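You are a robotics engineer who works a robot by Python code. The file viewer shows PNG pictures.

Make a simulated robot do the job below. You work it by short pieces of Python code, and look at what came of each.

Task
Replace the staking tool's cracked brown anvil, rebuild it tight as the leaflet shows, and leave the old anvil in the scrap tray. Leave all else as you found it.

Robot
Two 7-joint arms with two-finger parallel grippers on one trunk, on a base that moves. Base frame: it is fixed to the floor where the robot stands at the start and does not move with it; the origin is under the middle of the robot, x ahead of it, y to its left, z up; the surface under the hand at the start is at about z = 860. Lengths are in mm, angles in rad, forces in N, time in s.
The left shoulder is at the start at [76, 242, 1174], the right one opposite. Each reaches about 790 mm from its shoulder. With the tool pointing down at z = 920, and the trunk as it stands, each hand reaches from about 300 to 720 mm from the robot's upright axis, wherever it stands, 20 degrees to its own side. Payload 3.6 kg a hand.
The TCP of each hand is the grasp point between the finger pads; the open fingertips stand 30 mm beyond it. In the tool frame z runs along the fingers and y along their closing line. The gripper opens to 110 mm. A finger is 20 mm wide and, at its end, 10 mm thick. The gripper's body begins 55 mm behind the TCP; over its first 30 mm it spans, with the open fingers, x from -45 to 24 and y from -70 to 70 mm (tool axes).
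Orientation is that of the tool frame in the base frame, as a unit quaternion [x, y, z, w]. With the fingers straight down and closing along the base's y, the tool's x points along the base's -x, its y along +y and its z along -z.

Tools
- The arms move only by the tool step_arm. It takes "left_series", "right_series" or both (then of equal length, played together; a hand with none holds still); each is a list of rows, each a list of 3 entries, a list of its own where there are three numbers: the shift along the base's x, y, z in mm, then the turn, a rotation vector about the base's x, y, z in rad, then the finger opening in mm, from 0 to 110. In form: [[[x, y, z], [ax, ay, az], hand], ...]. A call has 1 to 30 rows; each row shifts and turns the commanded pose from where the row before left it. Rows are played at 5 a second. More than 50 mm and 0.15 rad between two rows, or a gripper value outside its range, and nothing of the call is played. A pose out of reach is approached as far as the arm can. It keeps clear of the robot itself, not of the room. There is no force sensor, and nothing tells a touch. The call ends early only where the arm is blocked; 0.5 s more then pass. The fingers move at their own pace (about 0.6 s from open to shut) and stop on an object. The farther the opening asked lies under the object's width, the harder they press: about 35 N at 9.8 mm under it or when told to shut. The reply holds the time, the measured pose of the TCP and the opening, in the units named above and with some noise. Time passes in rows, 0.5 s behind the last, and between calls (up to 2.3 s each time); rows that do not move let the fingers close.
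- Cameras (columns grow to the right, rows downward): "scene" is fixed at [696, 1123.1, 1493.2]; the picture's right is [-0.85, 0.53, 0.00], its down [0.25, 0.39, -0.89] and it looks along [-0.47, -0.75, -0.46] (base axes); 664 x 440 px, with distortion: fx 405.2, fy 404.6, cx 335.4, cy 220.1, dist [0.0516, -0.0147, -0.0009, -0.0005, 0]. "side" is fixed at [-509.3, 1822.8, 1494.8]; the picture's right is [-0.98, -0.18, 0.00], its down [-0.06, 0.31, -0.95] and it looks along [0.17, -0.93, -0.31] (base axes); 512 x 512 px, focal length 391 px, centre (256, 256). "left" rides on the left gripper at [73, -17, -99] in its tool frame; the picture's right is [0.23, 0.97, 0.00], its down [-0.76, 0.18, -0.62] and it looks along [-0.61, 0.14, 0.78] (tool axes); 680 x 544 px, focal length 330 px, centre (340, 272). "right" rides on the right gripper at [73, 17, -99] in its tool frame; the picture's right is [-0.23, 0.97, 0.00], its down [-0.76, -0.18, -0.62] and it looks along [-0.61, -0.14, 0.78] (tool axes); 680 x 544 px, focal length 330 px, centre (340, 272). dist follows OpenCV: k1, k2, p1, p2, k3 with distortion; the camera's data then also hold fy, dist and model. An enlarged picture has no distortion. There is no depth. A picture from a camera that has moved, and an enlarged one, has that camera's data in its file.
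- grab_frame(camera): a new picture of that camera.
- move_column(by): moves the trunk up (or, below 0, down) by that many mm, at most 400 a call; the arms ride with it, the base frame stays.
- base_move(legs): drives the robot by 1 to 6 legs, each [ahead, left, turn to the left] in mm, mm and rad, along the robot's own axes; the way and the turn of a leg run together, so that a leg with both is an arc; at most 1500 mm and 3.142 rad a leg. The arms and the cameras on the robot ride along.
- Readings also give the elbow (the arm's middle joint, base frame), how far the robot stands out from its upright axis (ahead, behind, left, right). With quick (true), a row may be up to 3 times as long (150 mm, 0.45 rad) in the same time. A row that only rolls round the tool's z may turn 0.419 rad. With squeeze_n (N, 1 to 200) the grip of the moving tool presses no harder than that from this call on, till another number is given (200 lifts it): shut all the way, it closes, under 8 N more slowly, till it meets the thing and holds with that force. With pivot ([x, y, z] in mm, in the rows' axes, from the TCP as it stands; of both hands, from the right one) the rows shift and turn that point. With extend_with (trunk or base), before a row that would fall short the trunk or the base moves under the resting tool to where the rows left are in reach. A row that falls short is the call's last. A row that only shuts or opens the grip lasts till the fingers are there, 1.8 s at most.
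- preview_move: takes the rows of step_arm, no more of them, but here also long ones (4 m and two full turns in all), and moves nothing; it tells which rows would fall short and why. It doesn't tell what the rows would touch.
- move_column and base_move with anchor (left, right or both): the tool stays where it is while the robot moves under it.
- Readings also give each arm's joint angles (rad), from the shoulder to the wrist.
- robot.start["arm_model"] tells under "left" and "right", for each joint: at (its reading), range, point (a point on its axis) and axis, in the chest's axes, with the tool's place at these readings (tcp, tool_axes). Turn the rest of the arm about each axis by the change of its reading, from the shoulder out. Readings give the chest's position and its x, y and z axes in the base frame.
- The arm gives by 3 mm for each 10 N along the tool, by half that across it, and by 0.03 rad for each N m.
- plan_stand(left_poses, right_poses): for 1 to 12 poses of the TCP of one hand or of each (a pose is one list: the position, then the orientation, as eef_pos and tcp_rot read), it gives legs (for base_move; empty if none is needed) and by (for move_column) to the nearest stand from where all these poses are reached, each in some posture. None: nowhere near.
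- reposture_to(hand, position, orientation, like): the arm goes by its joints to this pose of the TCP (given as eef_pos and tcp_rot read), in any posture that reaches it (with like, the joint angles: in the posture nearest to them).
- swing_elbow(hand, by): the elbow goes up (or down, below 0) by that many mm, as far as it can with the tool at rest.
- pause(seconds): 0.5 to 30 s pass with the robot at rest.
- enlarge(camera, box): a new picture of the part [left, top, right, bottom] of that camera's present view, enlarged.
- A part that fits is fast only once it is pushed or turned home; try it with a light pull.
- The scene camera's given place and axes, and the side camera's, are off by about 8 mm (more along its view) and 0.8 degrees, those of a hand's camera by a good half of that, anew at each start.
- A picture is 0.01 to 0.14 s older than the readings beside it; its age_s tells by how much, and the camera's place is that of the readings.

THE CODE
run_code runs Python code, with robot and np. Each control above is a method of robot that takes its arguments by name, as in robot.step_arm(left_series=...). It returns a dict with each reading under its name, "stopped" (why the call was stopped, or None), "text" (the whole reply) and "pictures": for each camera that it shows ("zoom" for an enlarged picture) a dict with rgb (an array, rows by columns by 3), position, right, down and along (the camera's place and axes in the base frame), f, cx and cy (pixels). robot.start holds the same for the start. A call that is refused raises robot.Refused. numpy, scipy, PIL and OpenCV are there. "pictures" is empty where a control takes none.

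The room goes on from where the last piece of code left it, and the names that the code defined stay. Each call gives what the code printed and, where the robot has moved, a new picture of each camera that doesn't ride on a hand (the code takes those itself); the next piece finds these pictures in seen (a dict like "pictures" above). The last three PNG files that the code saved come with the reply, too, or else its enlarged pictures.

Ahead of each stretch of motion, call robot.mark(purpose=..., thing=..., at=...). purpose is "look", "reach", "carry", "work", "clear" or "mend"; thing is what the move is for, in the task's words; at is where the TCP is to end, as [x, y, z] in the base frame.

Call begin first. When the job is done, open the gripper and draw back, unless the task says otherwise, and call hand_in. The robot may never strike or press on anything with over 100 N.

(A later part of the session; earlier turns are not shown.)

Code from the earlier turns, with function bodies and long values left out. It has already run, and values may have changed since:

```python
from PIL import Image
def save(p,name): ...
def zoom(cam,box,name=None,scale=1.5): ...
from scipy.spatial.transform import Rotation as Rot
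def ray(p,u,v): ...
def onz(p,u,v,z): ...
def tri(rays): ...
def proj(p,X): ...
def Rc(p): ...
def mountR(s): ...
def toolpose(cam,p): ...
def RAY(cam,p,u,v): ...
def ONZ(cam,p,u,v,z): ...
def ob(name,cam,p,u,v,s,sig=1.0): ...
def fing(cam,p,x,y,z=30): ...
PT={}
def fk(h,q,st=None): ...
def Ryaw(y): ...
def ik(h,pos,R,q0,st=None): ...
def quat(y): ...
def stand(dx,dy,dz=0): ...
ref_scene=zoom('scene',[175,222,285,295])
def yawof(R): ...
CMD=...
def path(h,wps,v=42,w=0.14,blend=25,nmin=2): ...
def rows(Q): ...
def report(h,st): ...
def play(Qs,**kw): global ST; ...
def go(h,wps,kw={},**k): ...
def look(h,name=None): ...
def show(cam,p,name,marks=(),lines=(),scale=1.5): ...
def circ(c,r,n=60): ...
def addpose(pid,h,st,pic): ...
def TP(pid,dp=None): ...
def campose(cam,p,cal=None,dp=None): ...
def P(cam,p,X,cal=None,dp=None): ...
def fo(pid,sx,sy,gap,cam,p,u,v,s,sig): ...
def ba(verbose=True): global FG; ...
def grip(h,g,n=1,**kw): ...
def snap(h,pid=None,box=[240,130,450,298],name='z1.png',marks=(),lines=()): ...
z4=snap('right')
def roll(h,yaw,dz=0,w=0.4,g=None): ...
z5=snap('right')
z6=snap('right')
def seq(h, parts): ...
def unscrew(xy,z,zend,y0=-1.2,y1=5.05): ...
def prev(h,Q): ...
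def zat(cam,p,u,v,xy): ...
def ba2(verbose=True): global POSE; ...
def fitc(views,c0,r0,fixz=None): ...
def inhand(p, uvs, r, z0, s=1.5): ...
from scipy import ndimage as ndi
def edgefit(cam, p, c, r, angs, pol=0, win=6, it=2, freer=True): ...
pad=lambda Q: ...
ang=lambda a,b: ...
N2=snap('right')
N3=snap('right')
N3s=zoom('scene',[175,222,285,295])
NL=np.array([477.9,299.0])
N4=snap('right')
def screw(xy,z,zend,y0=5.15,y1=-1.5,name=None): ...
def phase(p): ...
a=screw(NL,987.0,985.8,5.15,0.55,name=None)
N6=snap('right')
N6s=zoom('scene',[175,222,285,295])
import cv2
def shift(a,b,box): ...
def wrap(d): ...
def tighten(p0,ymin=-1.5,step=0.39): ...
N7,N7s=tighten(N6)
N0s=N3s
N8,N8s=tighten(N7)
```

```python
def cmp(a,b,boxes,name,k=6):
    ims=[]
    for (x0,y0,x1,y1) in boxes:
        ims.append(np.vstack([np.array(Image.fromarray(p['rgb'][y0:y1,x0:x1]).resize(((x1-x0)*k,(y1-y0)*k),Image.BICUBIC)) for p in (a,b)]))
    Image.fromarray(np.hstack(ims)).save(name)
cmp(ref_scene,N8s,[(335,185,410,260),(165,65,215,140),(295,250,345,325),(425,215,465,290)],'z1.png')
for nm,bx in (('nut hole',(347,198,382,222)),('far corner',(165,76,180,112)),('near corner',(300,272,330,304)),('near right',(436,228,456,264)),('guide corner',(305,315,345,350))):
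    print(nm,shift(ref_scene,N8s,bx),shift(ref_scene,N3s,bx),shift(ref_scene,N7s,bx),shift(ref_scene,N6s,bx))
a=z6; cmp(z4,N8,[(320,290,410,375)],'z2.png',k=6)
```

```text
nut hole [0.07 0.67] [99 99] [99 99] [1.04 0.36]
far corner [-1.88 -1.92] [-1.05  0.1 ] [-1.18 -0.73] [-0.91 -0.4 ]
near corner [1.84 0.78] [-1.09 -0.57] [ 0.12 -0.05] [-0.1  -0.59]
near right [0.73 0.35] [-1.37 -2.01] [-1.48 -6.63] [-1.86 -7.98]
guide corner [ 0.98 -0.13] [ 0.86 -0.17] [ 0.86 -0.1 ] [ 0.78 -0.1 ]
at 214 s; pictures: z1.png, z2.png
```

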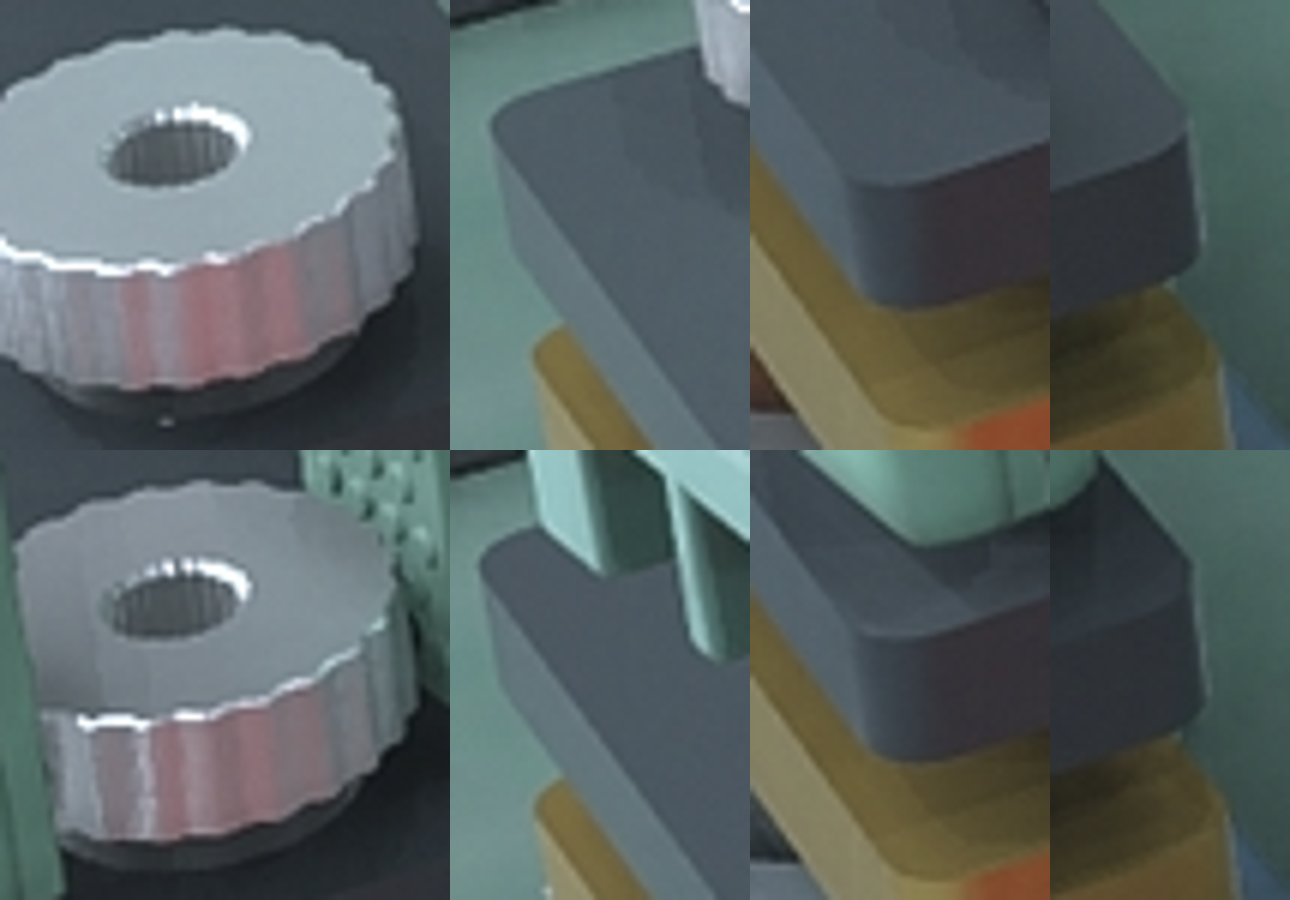

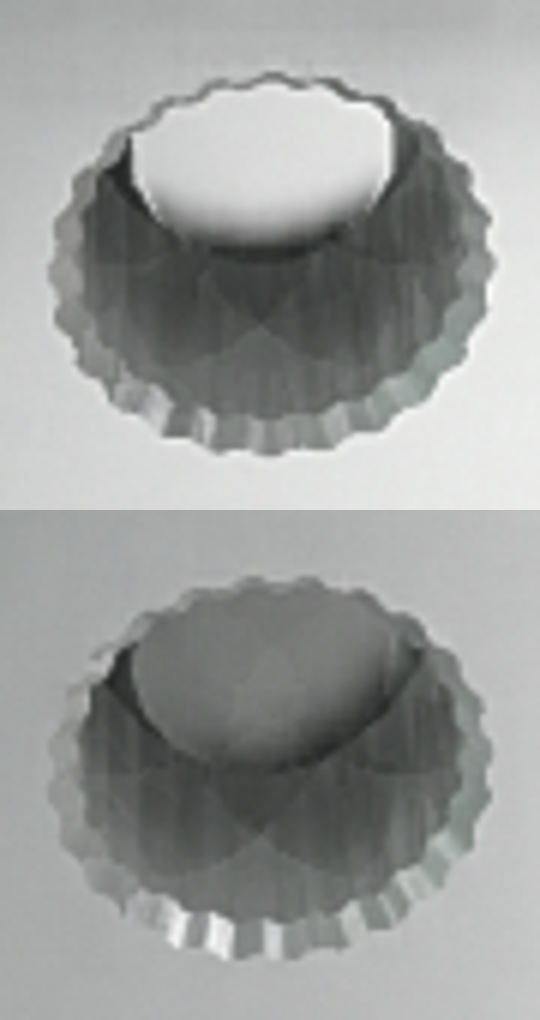

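```python
go('right',[(np.r_[NL,986.0],0.0,0)],w=0.35)
N9=snap('right'); print(phase(N9))
robot.mark(purpose='clear',thing='left nut',at=[478,298,1030])
grip('right',44)
robot.mark(purpose='reach',thing='right nut',at=[480,45,893])
Q=path('right',[([477.9,299,1035],0.1,44),([480.5,45,1035],2.3,44),([480.0,45,893.5],2.9,42)],blend=35,v=42,w=0.148)
print(Q[:,:4].round(1).tolist())
if prev('right',Q): play({'right':Q})
M0=snap('right'); t,Rt=TP(M0['pid']); show('right',M0,'z1.png',[t+Rt[:,2]*(t[2]-875)])
M0s=zoom('scene',[175,222,285,295]); show('scene',M0s,'z2.png')
for nm,bx in (('nut hole',(347,198,382,222)),('nut',(325,185,405,255)),('far corner',(165,76,180,112)),('near corner',(300,272,330,304)),('near right',(436,228,456,264))):
    print(nm,shift(ref_scene,M0s,bx))
```

```text
right t 215.8 cmd [477.9 299.  986. ] 0.0 | read-cmd [-0.2 -1.3  0.3] fk-cmd [ 0.34 -0.74  0.63] rot mrad [-2.  0. -2.] [-3. -3. -4.] gap 28.7 j 0.195 1.703  
P66 [477.6  298.   986.33]
(np.float64(0.117), np.float64(0.29))
right t 216.6 cmd [477.9 299.  986. ] 0.0 | read-cmd [ 0.8 -1.8  0.6] fk-cmd [ 0.52 -1.71  0.18] rot mrad [-2.  0. -2.] [-4. -0. -3.] gap 43.7 j 0.195 1.7  
[[477.9, 299.0, 986.0, 0.0], [477.9, 299.0, 1002.6, 0.0], [478.0, 291.6, 1027.8, 0.1], [478.1, 276.2, 1034.1, 0.3], [478.3, 259.6, 1035.0, 0.4], [478.5, 242.7, 1035.0, 0.6], [478.6, 225.9, 1035.0, 0.7], [478.8, 209.0, 1035.0, 0.9], [479.0, 192.2, 1035.0, 1.0], [479.2, 175.3, 1035.0, 1.2], [479.3, 158.5, 1035.0, 1.3], [479.5, 141.6, 1035.0, 1.5], [479.7, 124.8, 1035.0, 1.6], [479.9, 107.9, 1035.0, 1.8], [480.0, 91.1, 1035.0, 1.9], [480.2, 74.4, 1034.7, 2.0], [480.3, 59.6, 1030.6, 2.2], [480.4, 48.6, 1018.6, 2.3], [480.3, 45.0, 991.5, 2.5], [480.2, 45.0, 957.0, 2.6], [480.1, 45.0, 922.6, 2.8], [480.0, 45.0, 901.4, 2.9],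 [480.0, 45.0, 893.5, 2.9]]
preview 22 rows: every row is in reach
right t 221.5 cmd [480.   45.  893.5] 2.9 | read-cmd [2.2 0.  1.3] fk-cmd [1.79 0.2  1.91] rot mrad [ 0.  4. -3.] [-2.  2. -4.] gap 42.9 j 0.935 -1.435  
P67 [482.07  44.83 895.05]
nut hole [-0.14 -0.05]
nut [-0.   -0.06]
far corner [-0.92 -3.88]
near corner [0.03 0.03]
near right [-0.73  0.63]
at 221 s; pictures: scene, side, z1.png, z2.png
```

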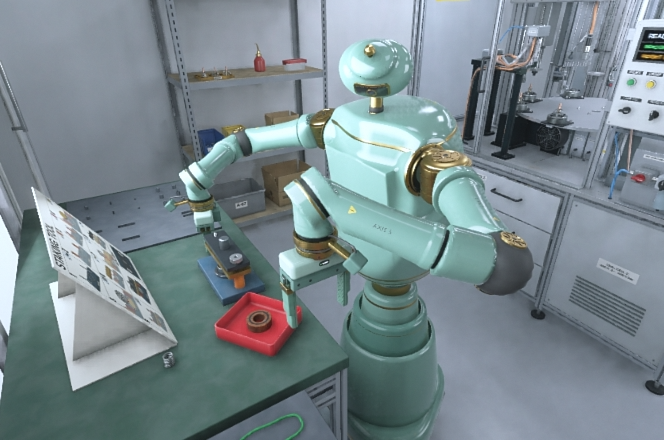

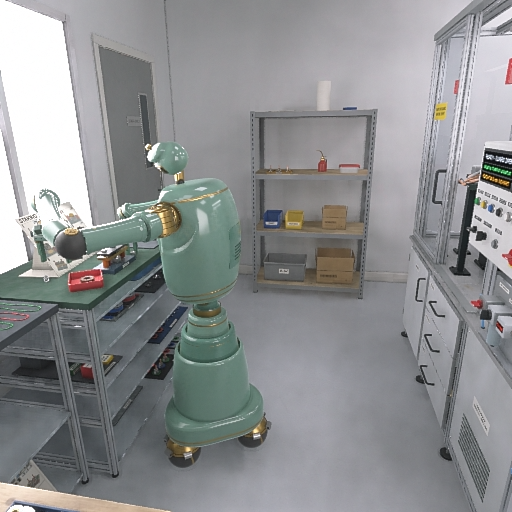

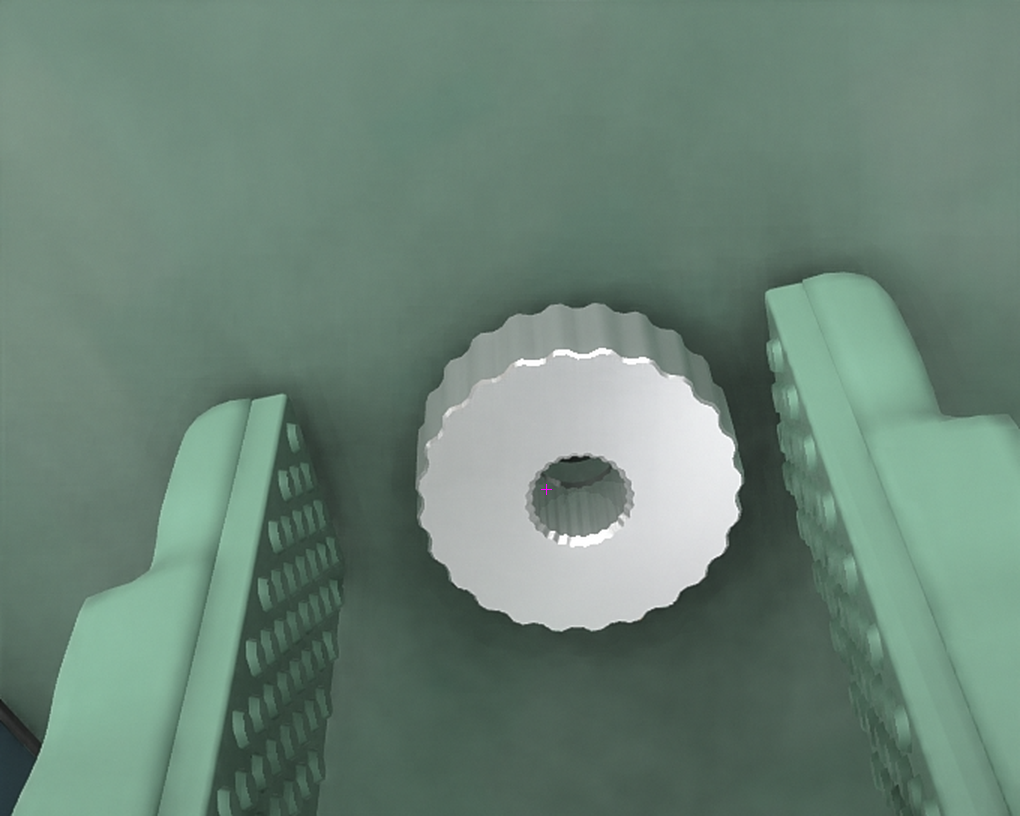

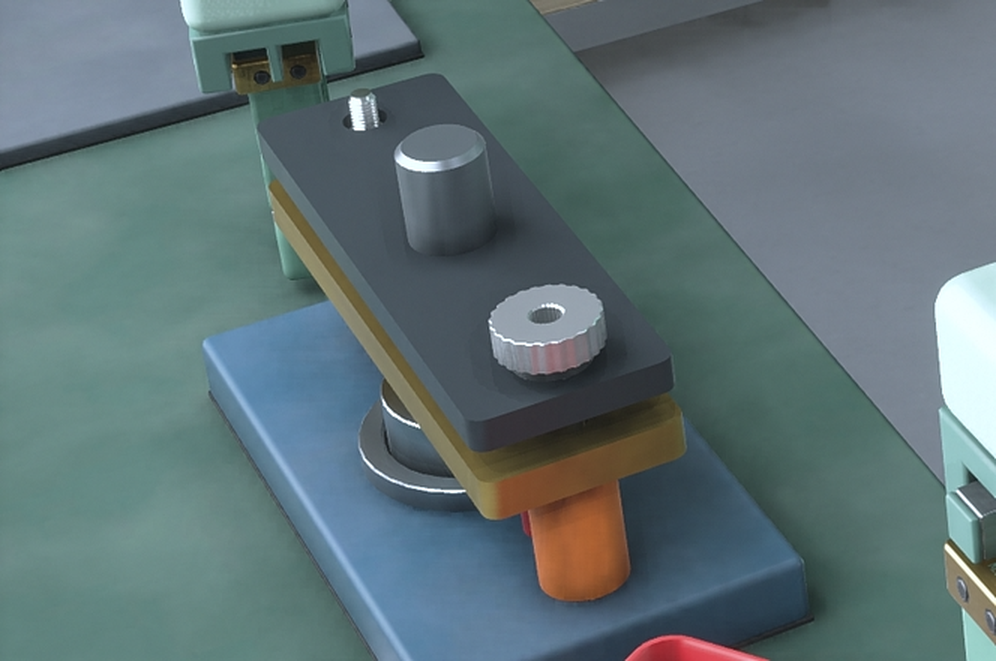

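```python
t,Rt=TP(M0['pid']); X=ONZ('right',M0,580.5/1.5,501.5/1.5,875); d=X[:2]-t[:2]; print(X,d)
xy=CMD['right']['p'][:2]+0.7*d
play({'right':seq('right',[([(np.r_[xy,892.7],2.9,36)],dict()),('grip',0)])})
M1=snap('right',name='z3.png')
robot.mark(purpose='carry',thing='right nut',at=[481,142.5,992])
Q=path('right',[(np.r_[xy,1018],3.85,0),([481,143.4,1018],4.9,0),([481,143.4,1001],5.0,0)],blend=25,v=36,w=0.148)
print(Q[-7:,:4])
if prev('right',Q): play({'right':Q})
M2=snap('right')
M2s=zoom('scene',[175,212,285,285]); show('scene',M2s,'z2.png',[np.r_[PT['studR'][:2],TP(M2['pid'])[0][2]-18.2],PT['studR']])
```

```text
[479.58  42.67 875.  ] [-2.49 -2.16]
right t 222.3 cmd [478.26  43.49 892.7 ] 2.9 | read-cmd [2.14 1.51 0.7 ] fk-cmd [1.16 1.16 1.67] rot mrad [ 0.  4. -3.] [-0.  3. -4.] gap 28.9 j 0.941 -1.435  
P68 [479.9   44.72 894.03]
[[ 479.51   88.98 1018.      4.33]
 [ 479.87  102.17 1018.      4.47]
 [ 480.23  115.37 1018.      4.61]
 [ 480.59  128.31 1017.56    4.74]
 [ 480.9   139.88 1014.66    4.88]
 [ 481.    143.4  1006.44    4.97]
 [ 481.    143.4  1001.      5.  ]]
preview 17 rows: every row is in reach
right t 226.1 cmd [ 481.   143.4 1001. ] 5.0 | read-cmd [ 1.3 -0.2  0. ] fk-cmd [ 0.06 -0.7   1.33] rot mrad [-3. -0. -1.] [-4. -2. -4.] gap 28.9 j 0.653 -2.972  
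P69 [ 481.92  143.15 1001.8 ]
at 226 s; pictures: scene, side, z3.png, z1.png, z2.png
```

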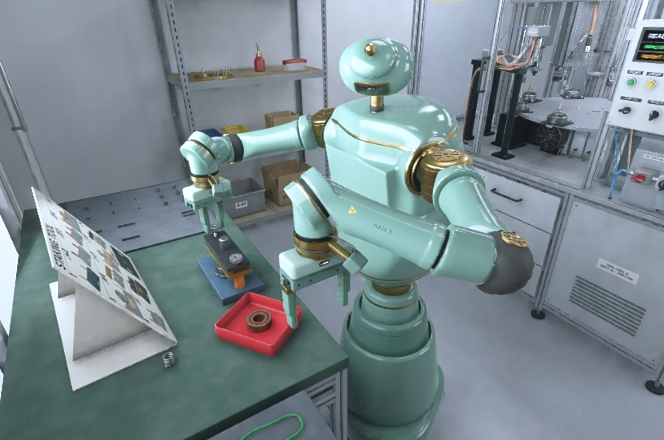

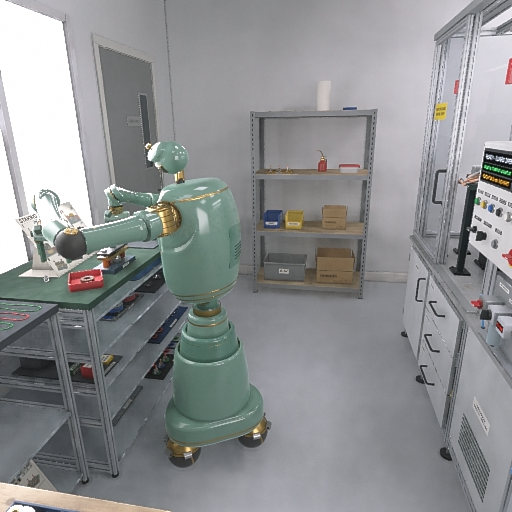

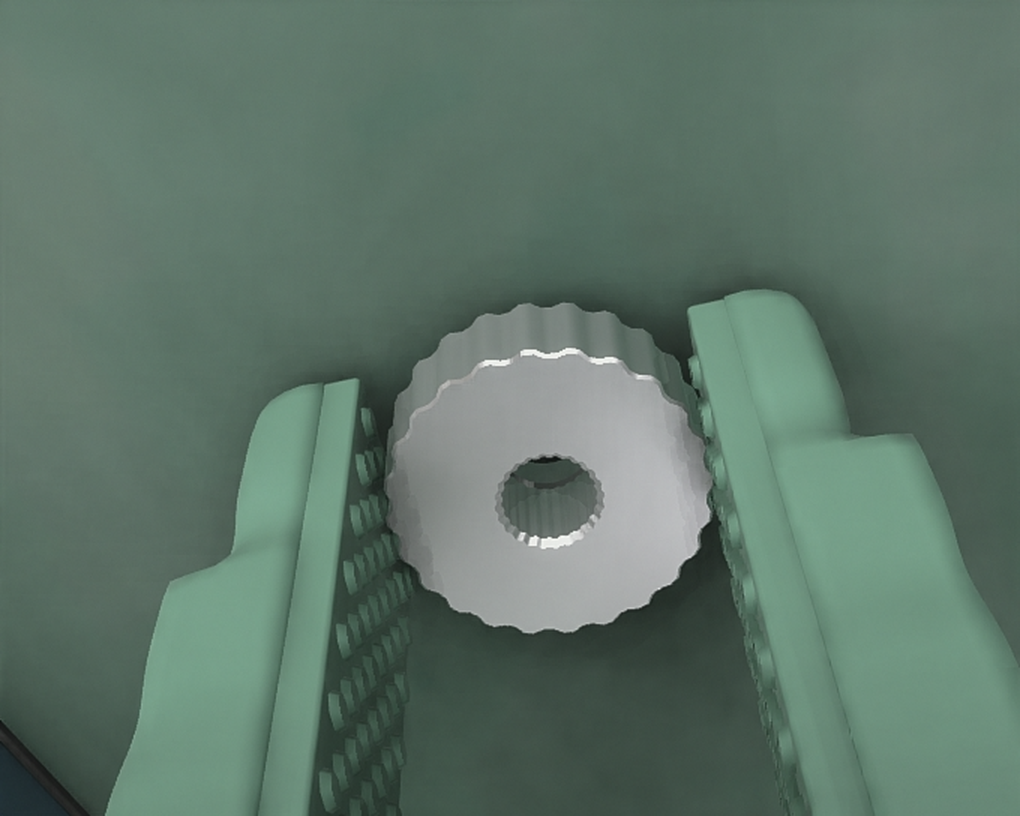

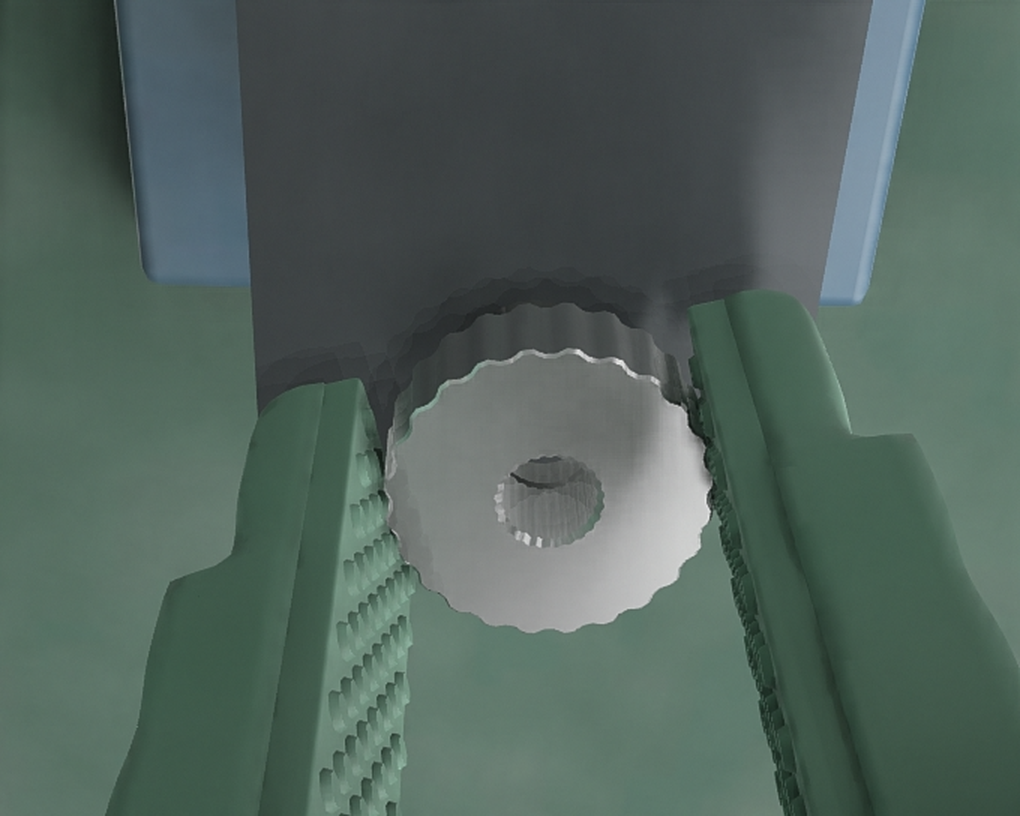

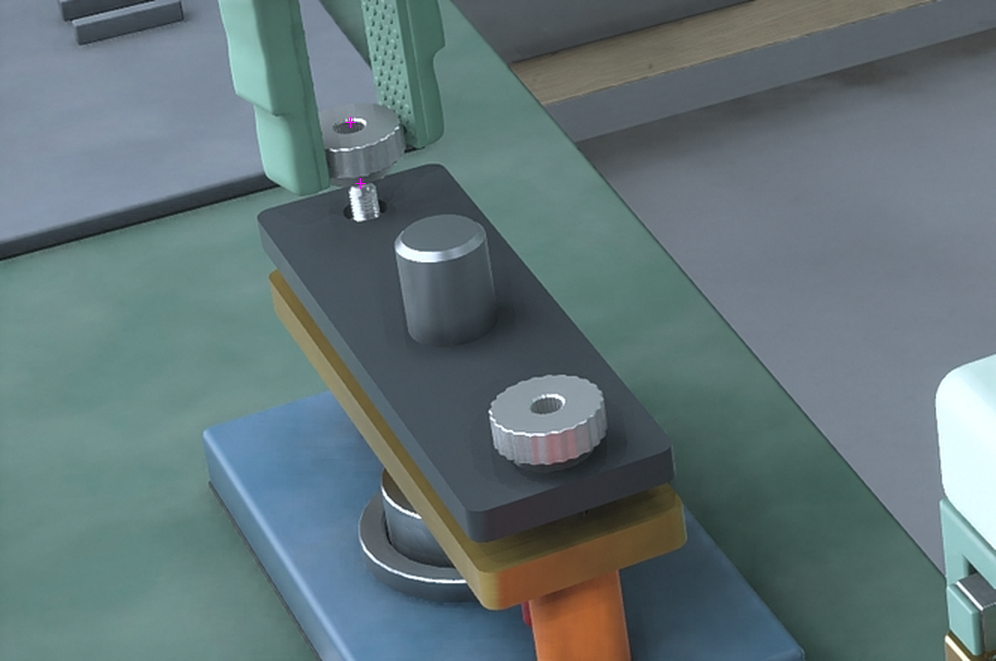

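```python
go('right',[([480.8,143.6,990.3],5.0,0)],v=3.5)
M3=snap('right')
mkR=[np.r_[PT['studR'][:2],z] for z in (968.0,973.5)]
M3s=zoom('scene',[175,222,285,295]); show('scene',M3s,'z2.png',mkR)
```

```text
right t 227.2 cmd [480.8 143.6 990.3] 5.0 | read-cmd [ 0.2 -0.5  2.3] fk-cmd [-0.45 -0.48  3.35] rot mrad [-2.  1. -4.] [-3.  1. -4.] gap 28.9 j 0.651 -2.985  
P70 [480.69 143.31 993.02]
at 227 s; pictures: scene, side, z1.png, z2.png
```

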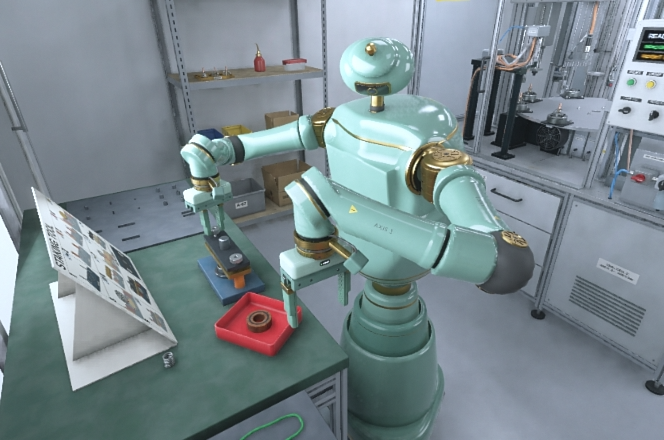

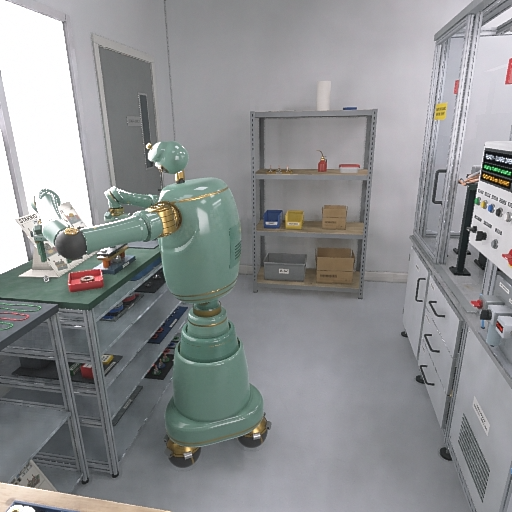

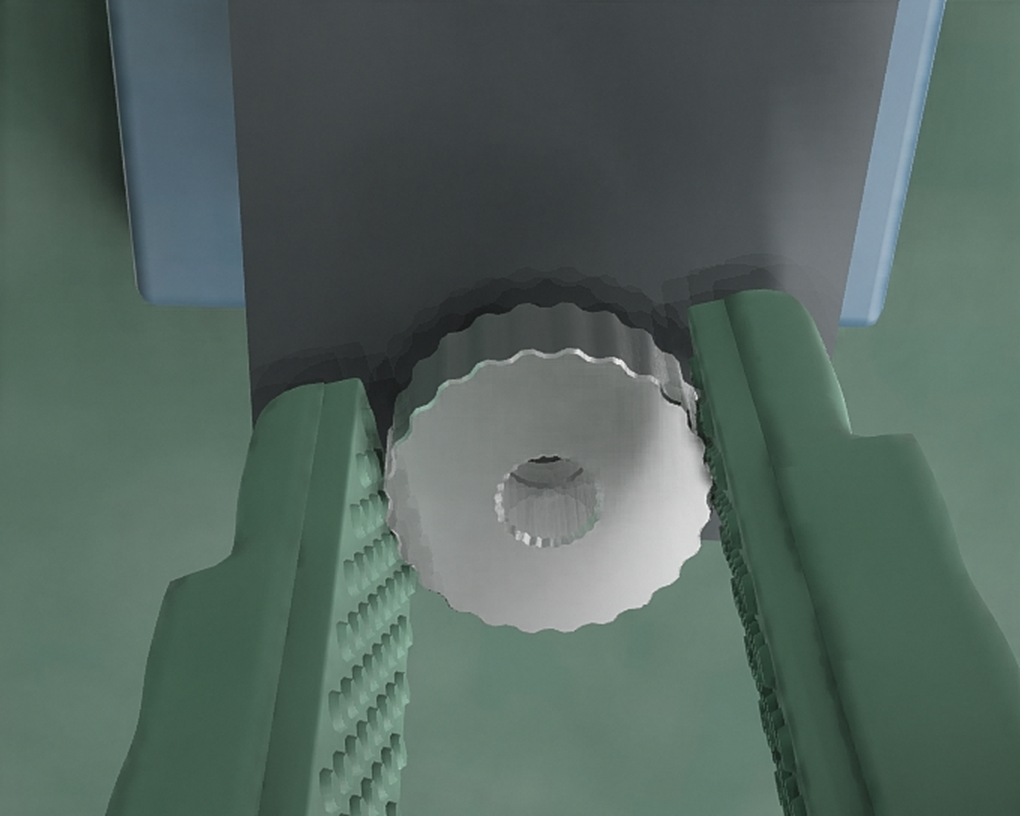

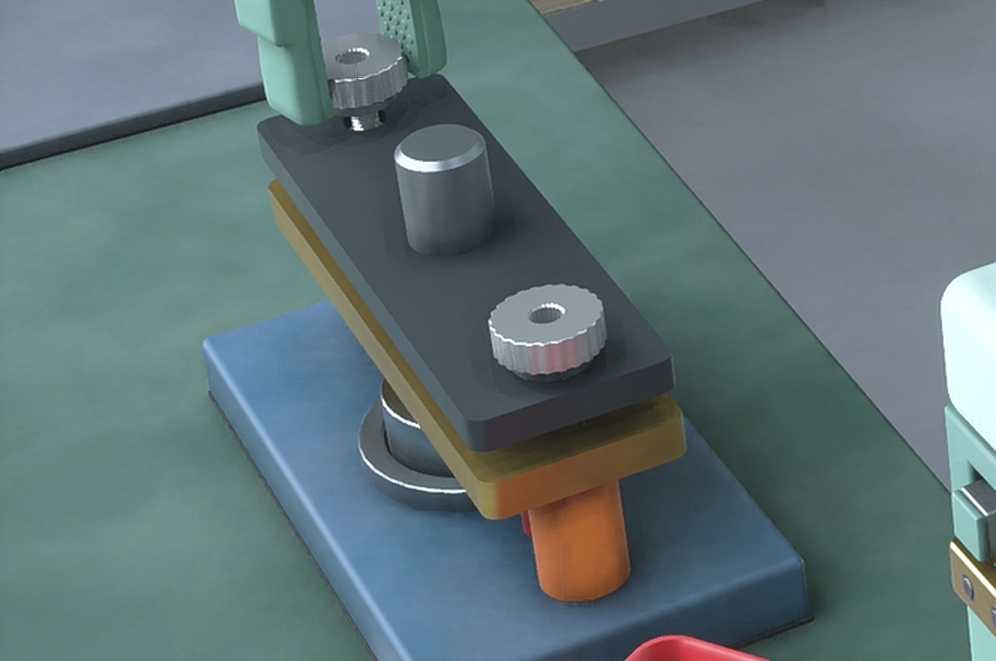

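```python
print(P('scene',M3s,np.array(mkR))*1.5-0.5)
t,Rt=TP(M3['pid'])
rim=[(386,500),(712,490),(550,351),(548,631)]
print('in hand',inhand(M3,rim,14.7,19),inhand(N3,[(386,490),(711,485),(548,347),(548,630)],14.7,19))
print(tri([RAY('scene',M3s,352.5/1.5,57.5/1.5),RAY('right',M3,550.5/1.5,502/1.5)]))
print(tri([RAY('scene',N3s,544/1.5,297.5/1.5),RAY('right',N3,549/1.5,499/1.5)]))
cmp(ref_scene,M3s,[(200,15,290,95)],'z1.png',k=7)
```

```text
[[357.84  77.88]
 [355.12  61.79]]
in hand [-1.5  -0.11 20.77] [-1.09 -0.08 20.5 ]
(array([481.44, 143.25, 975.52]), array([0.66, 0.66]))
(array([477.91, 298.64, 973.39]), array([0.08, 0.08]))
at 227 s; pictures: z1.png
```

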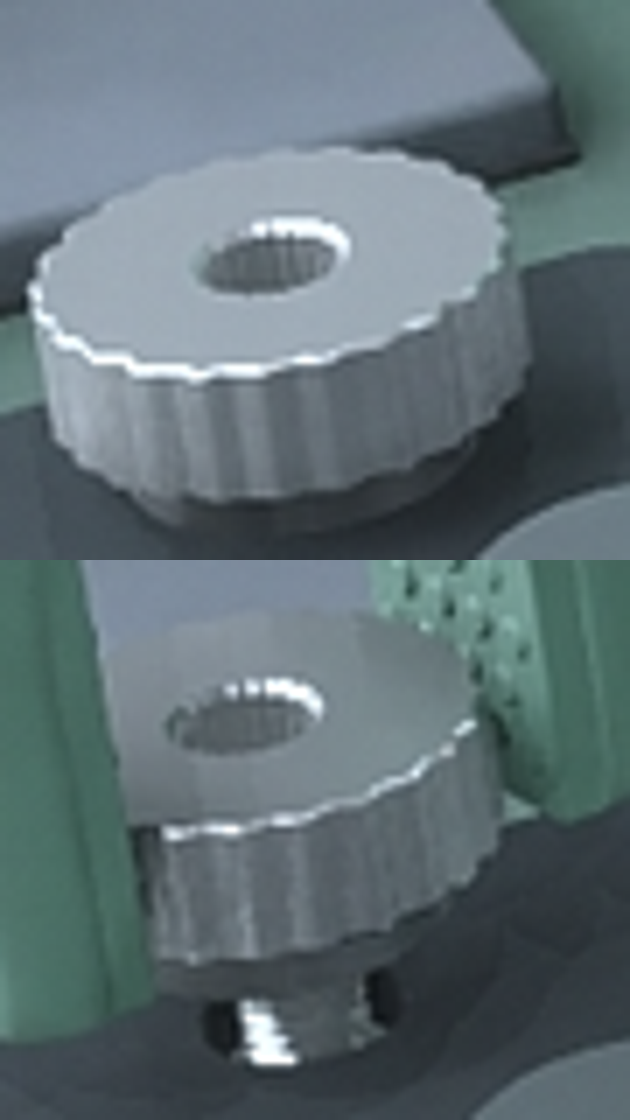

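```python
robot.mark(purpose='work',thing='right nut',at=[481,142.5,986])
NR=np.array([481.0,143.3])
Q=seq('right',[([(np.r_[NR,989.8],4.5,0)],dict(w=0.25)),([(np.r_[NR,988.8],-1.6,0)],dict(w=0.41))])
if prev('right',Q): play({'right':Q})
M4=snap('right')
M4s=zoom('scene',[175,222,285,295]); show('scene',M4s,'z2.png',mkR)
def nutRh(s):
    A=cv2.cvtColor(ref_scene['rgb'],cv2.COLOR_RGB2GRAY)[42:62,224:254]; B=cv2.cvtColor(s['rgb'],cv2.COLOR_RGB2GRAY)[15:75,215:262]
    k=8; A=cv2.resize(A,None,fx=k,fy=k,interpolation=cv2.INTER_CUBIC); B=cv2.resize(B,None,fx=k,fy=k,interpolation=cv2.INTER_CUBIC)
    m=cv2.matchTemplate(B,A,cv2.TM_CCOEFF_NORMED); _,q,_,(u,v)=cv2.minMaxLoc(m)
    return 'du %.2f height %.2f mm q %.2f'%(u/k+215-224,-(v/k+15-42)/1.95,q)
print(nutRh(M3s),'|',nutRh(M4s))
```

```text
preview 21 rows: every row is in reach
right t 231.8 cmd [481.  143.3 988.8] -1.6 | read-cmd [ 1.  -0.6  2.3] fk-cmd [-0.13 -0.17  3.95] rot mrad [-1.  1. -2.] [ 2.  1. -3.] gap 28.9 j 0.531 2.96  
P71 [481.38 142.95 992.07]
du -3.88 height 7.31 mm q 0.88 | du -1.00 height 3.72 mm q 0.89
at 232 s; pictures: scene, side, z1.png, z2.png
```

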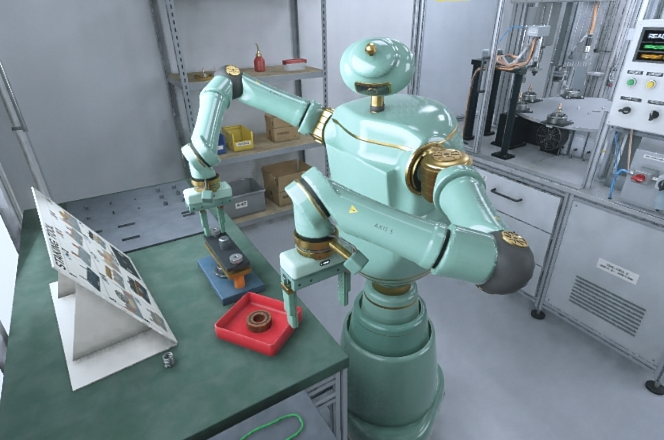

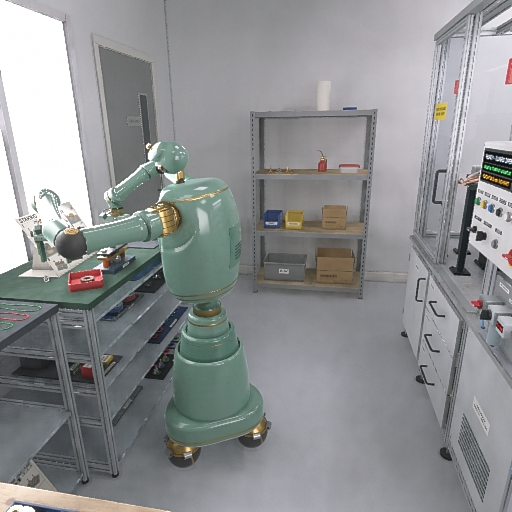

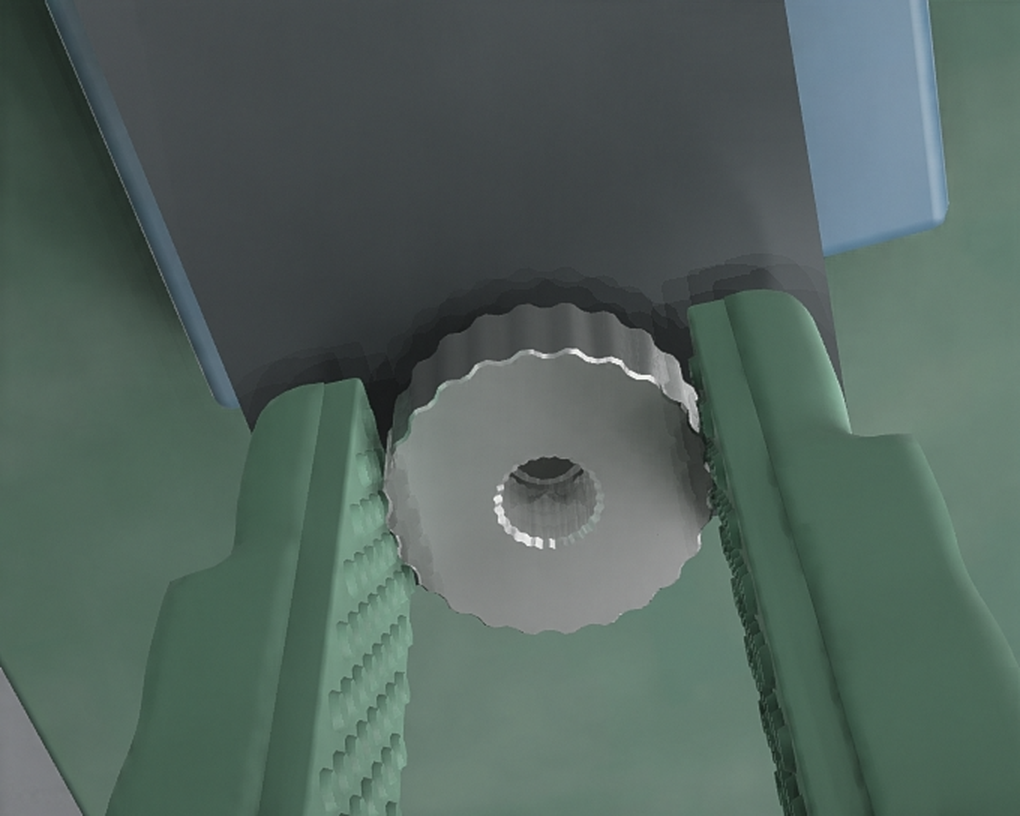

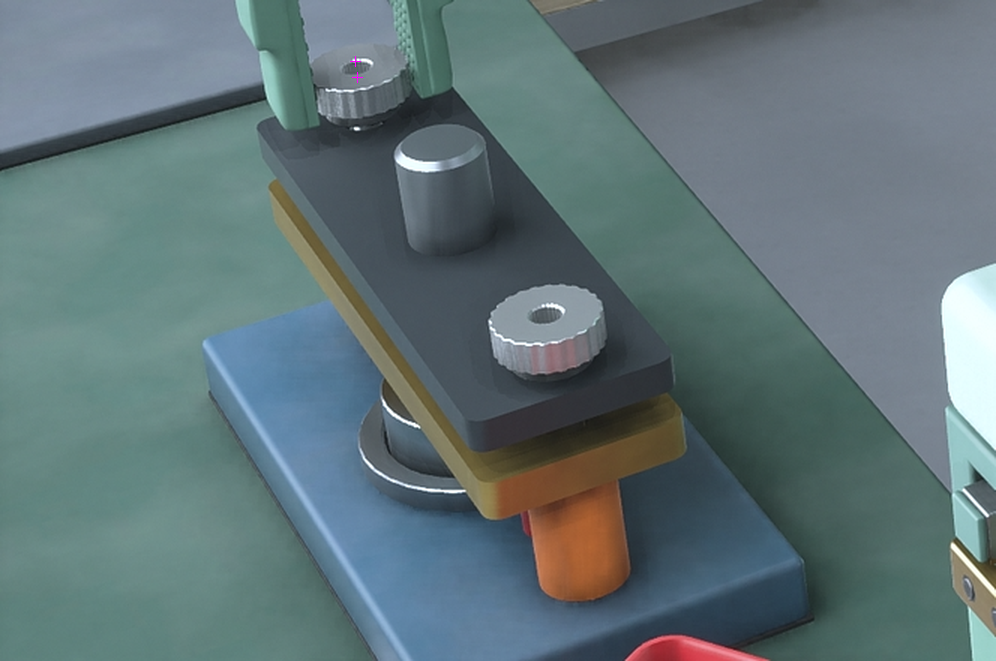

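```python
screw(NR,989.8,988.2,5.0,-1.6)
print(nutRh(zoom('scene',[175,222,285,295])))
screw(NR,988.5,986.8,5.0,-1.6)
M5=snap('right')
M5s=zoom('scene',[175,222,285,295]); show('scene',M5s,'z2.png',mkR); print(nutRh(M5s))
```

```text
right t 237.0 cmd [481.  143.3 989.8] 5.0 | read-cmd [-0.4 -1.7  1.7] fk-cmd [ 0.61 -1.19  1.09] rot mrad [ 0.  0. -1.] [1. 1. 1.] gap 28.4 j 0.658 -2.995  
P72 [481.24 142.   990.91]
right t 240.9 cmd [481.  143.3 988.2] -1.6 | read-cmd [ 1.7 -1.1  0.7] fk-cmd [ 1.17 -1.22  1.77] rot mrad [ 4.  1. -8.] [ 3. -0. -6.] gap 28.4 j 0.529 2.953  
du -0.38 height 2.37 mm q 0.88
right t 246.2 cmd [481.  143.3 988.5] 5.0 | read-cmd [ 0.3 -0.3  1.1] fk-cmd [-0.54  0.15  1.38] rot mrad [-1.  6. -1.] [ 2.  4. -2.] gap 28.6 j 0.654 -3.011  
P73 [480.96 143.19 989.92]
right t 250.2 cmd [481.  143.3 986.8] -1.6 | read-cmd [ 2.1 -0.7  0.8] fk-cmd [ 0.57 -0.59  0.48] rot mrad [ 4. -1. -8.] [  4.   1. -11.] gap 28.3 j 0.538 2.971  
P74 [481.92 142.75 987.56]
du -0.50 height 1.09 mm q 0.88
at 250 s; pictures: scene, side, z1.png, z2.png
```

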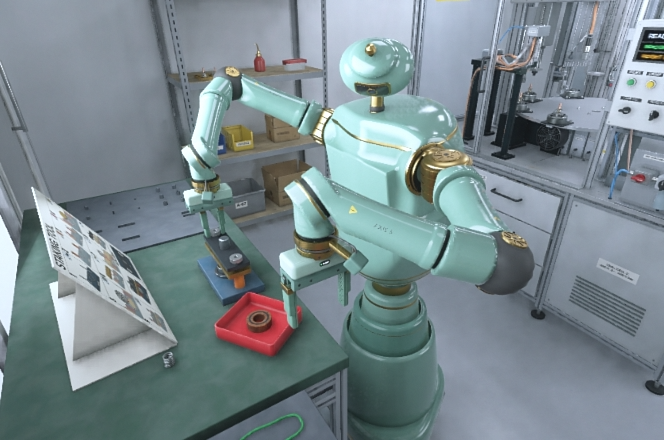

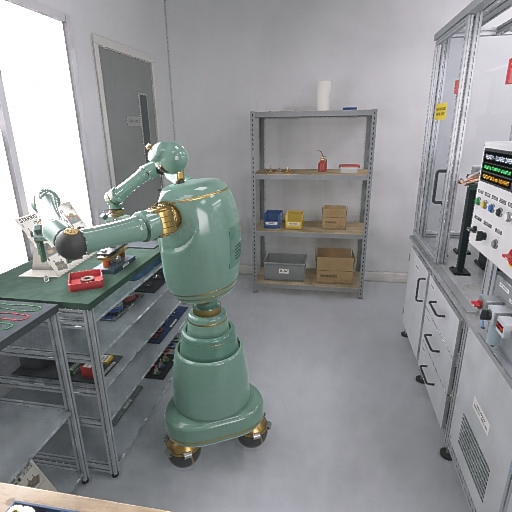

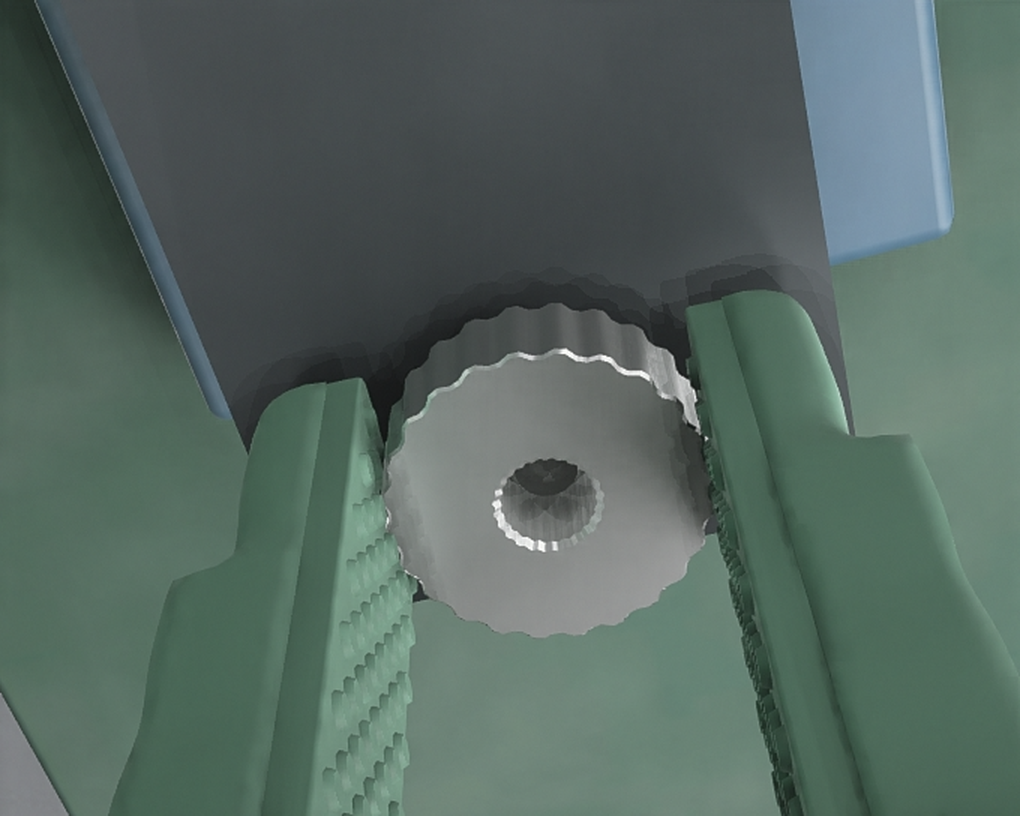

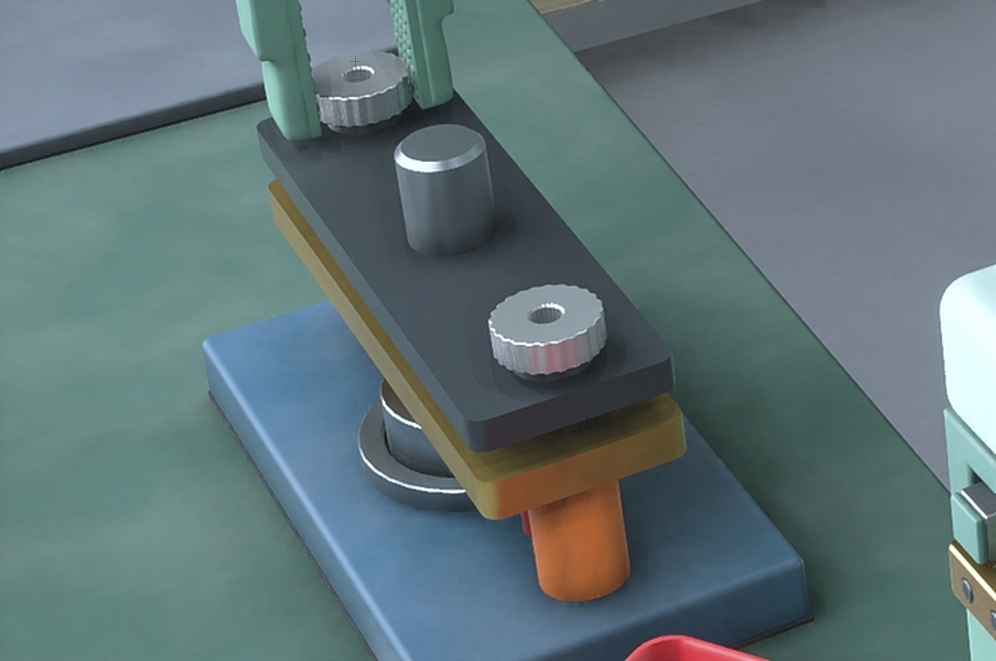

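```python
a=screw(NR,987.0,985.8,5.0,0.35)
M6=snap('right'); print(phase(a),phase(M6))
if abs(wrap(phase(a)[0]-phase(M6)[0]))<0.03:
    M7,M7s=tighten(M6,ymin=-1.6)
else:
    M7,M7s=M6,zoom('scene',[175,222,285,295])
show('scene',M7s,'z2.png',mkR); print(nutRh(M7s))
```

```text
right t 255.5 cmd [481.  143.3 987. ] 5.0 | read-cmd [ 1.9 -0.7  0.2] fk-cmd [ 0.48 -0.13  0.65] rot mrad [ 2.  3. -1.] [3. 1. 1.] gap 28.9 j 0.656 -3.011  
P75 [481.65 142.84 987.4 ]
right t 258.7 cmd [481.  143.3 985.8] 0.35 | read-cmd [ 0.2 -1.7  0.9] fk-cmd [ 0.01 -0.6   0.99] rot mrad [ -3.   4. -12.] [-1.  2. -9.] gap 28.9 j 0.67 1.229  
P76 [481.09 141.81 986.71]
(np.float64(0.087), np.float64(0.25)) (np.float64(0.087), np.float64(0.24))
right t 259.7 cmd [481.   143.3  985.72] -0.04 | read-cmd [ 0.2  -1.4   0.88] fk-cmd [ 0.16 -0.85  0.49] rot mrad [-2.  2. -2.] [-0.  3. -2.] gap 28.9 j 0.654 1.576  
P77 [481.15 142.19 986.81]
  slip -0.002 lag -0.003 base px [0.08 0.52] plate px [0.59 0.39]
right t 260.8 cmd [481.   143.3  985.64] -0.43 | read-cmd [ 0.3  -1.2   0.86] fk-cmd [-0.15 -0.65  0.33] rot mrad [-1.  4. -1.] [ 2.  5. -1.] gap 28.9 j 0.632 1.927  
P78 [480.87 142.45 986.03]
  slip -0.002 lag -0.002 base px [0.1  0.55] plate px [0.46 0.28]
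right t 261.8 cmd [481.   143.3  985.56] -0.82 | read-cmd [ 0.4  -1.1   1.74] fk-cmd [ 1.08 -0.86  0.53] rot mrad [-3.  3.  4.] [-2.  4.  3.] gap 28.6 j 0.6 2.272  
P79 [481.59 142.5  986.63]
  slip -0.019 lag 0.002 base px [0.32 0.92] plate px [0.5  0.37]
right t 263.0 cmd [481.   143.3  985.48] -1.21 | read-cmd [ 1.9  -2.8   1.12] fk-cmd [ 0.6  -2.47  2.47] rot mrad [-1. -2.  0.] [-3. -1. -0.] gap 28.3 j 0.571 2.623  
P80 [482.23 140.53 987.25]
  slip 0.046 lag 0.0 base px [1.24 2.45] plate px [0.45 0.36]
du -0.25 height -0.06 mm q 0.86
at 263 s; pictures: scene, side, z1.png, z2.png
```

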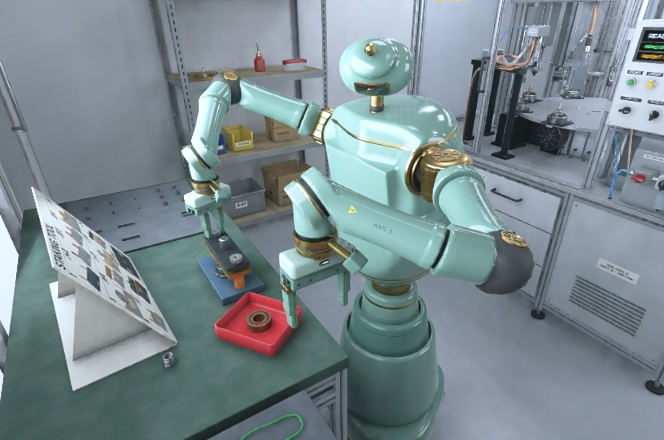

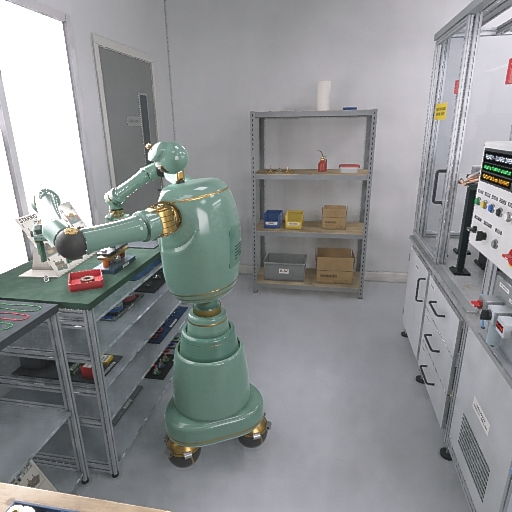

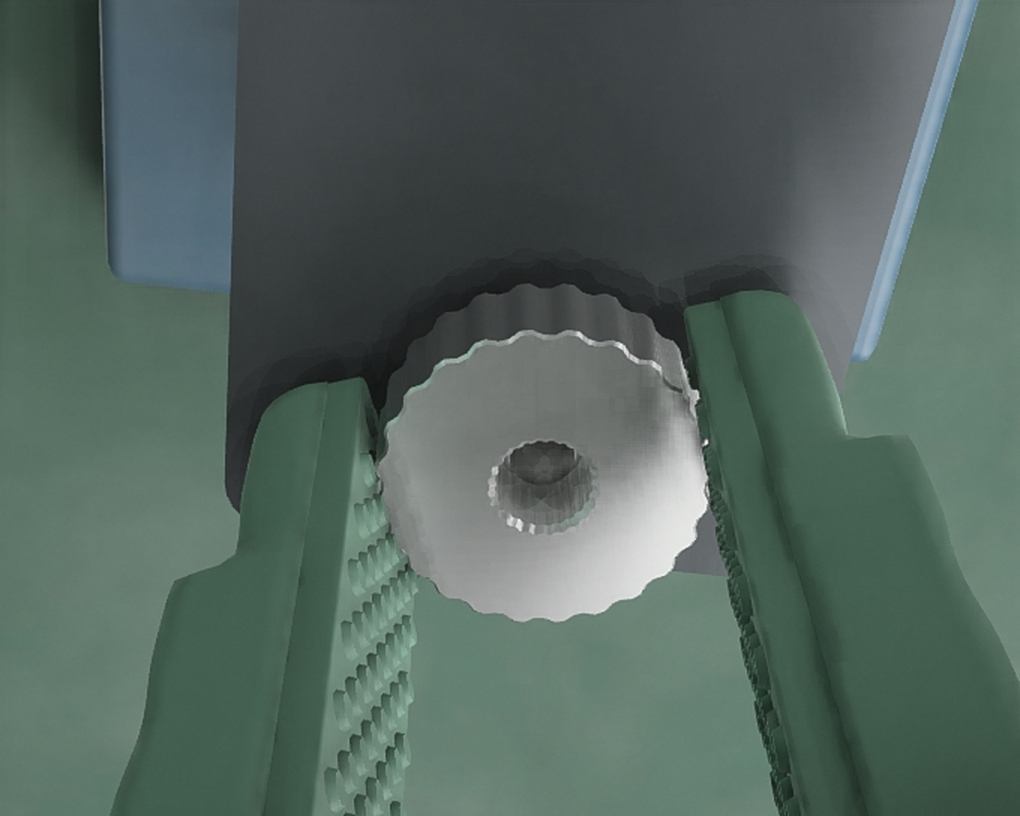

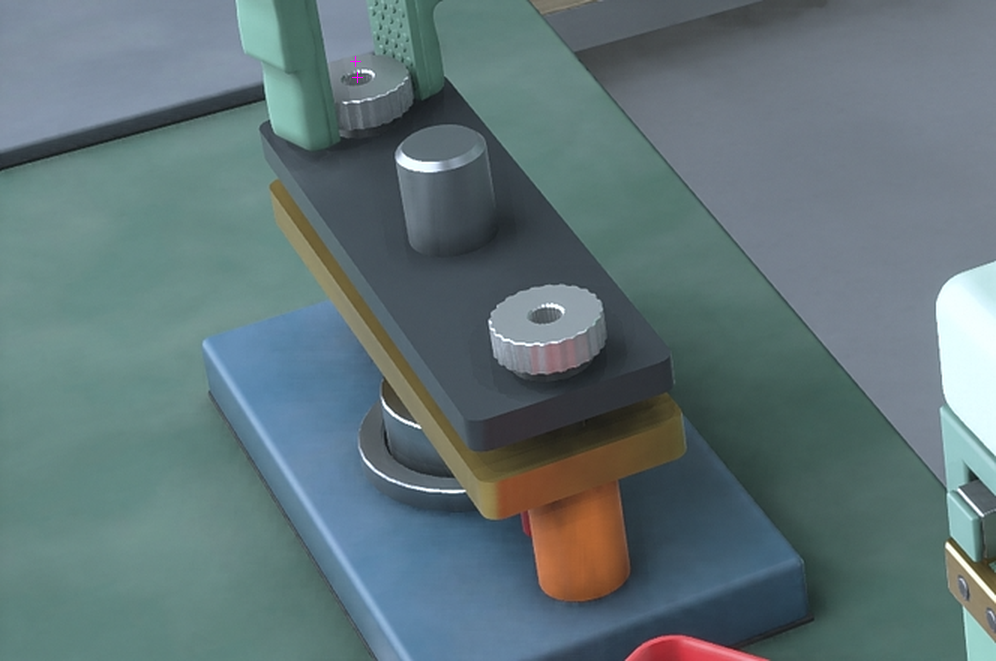

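```python
ph0=phase(M7)[0]
c=CMD['right']; go('right',[(c['p'],c['yaw']-0.33,0)],w=0.2)
M8=snap('right'); M8s=zoom('scene',[175,222,285,295]); ph1=phase(M8)[0]
print('phase',ph0,ph1,'nut turned (mod 0.262)',wrap(ph1-ph0+0.33),nutRh(M8s))
cmp(M7s,M8s,[(205,25,285,100),(120,210,170,285),(500,355,550,430)],'z2.png',k=6)
cmp(ref_scene,M8s,[(205,25,285,100),(120,210,170,285),(500,355,550,430)],'z3.png',k=6)
```

```text
right t 264.1 cmd [481.   143.3  985.48] -1.54 | read-cmd [ 1.4  -2.5   1.02] fk-cmd [ 0.7  -2.41  2.52] rot mrad [-8. -0.  9.] [-7. -3.  8.] gap 28.3 j 0.534 2.906  
P81 [481.77 140.9  987.06]
phase 0.11 0.068 nut turned (mod 0.262) 0.026200612200850598 du -0.12 height -0.13 mm q 0.88
at 264 s; pictures: scene, side, z1.png, z2.png, z3.png
```

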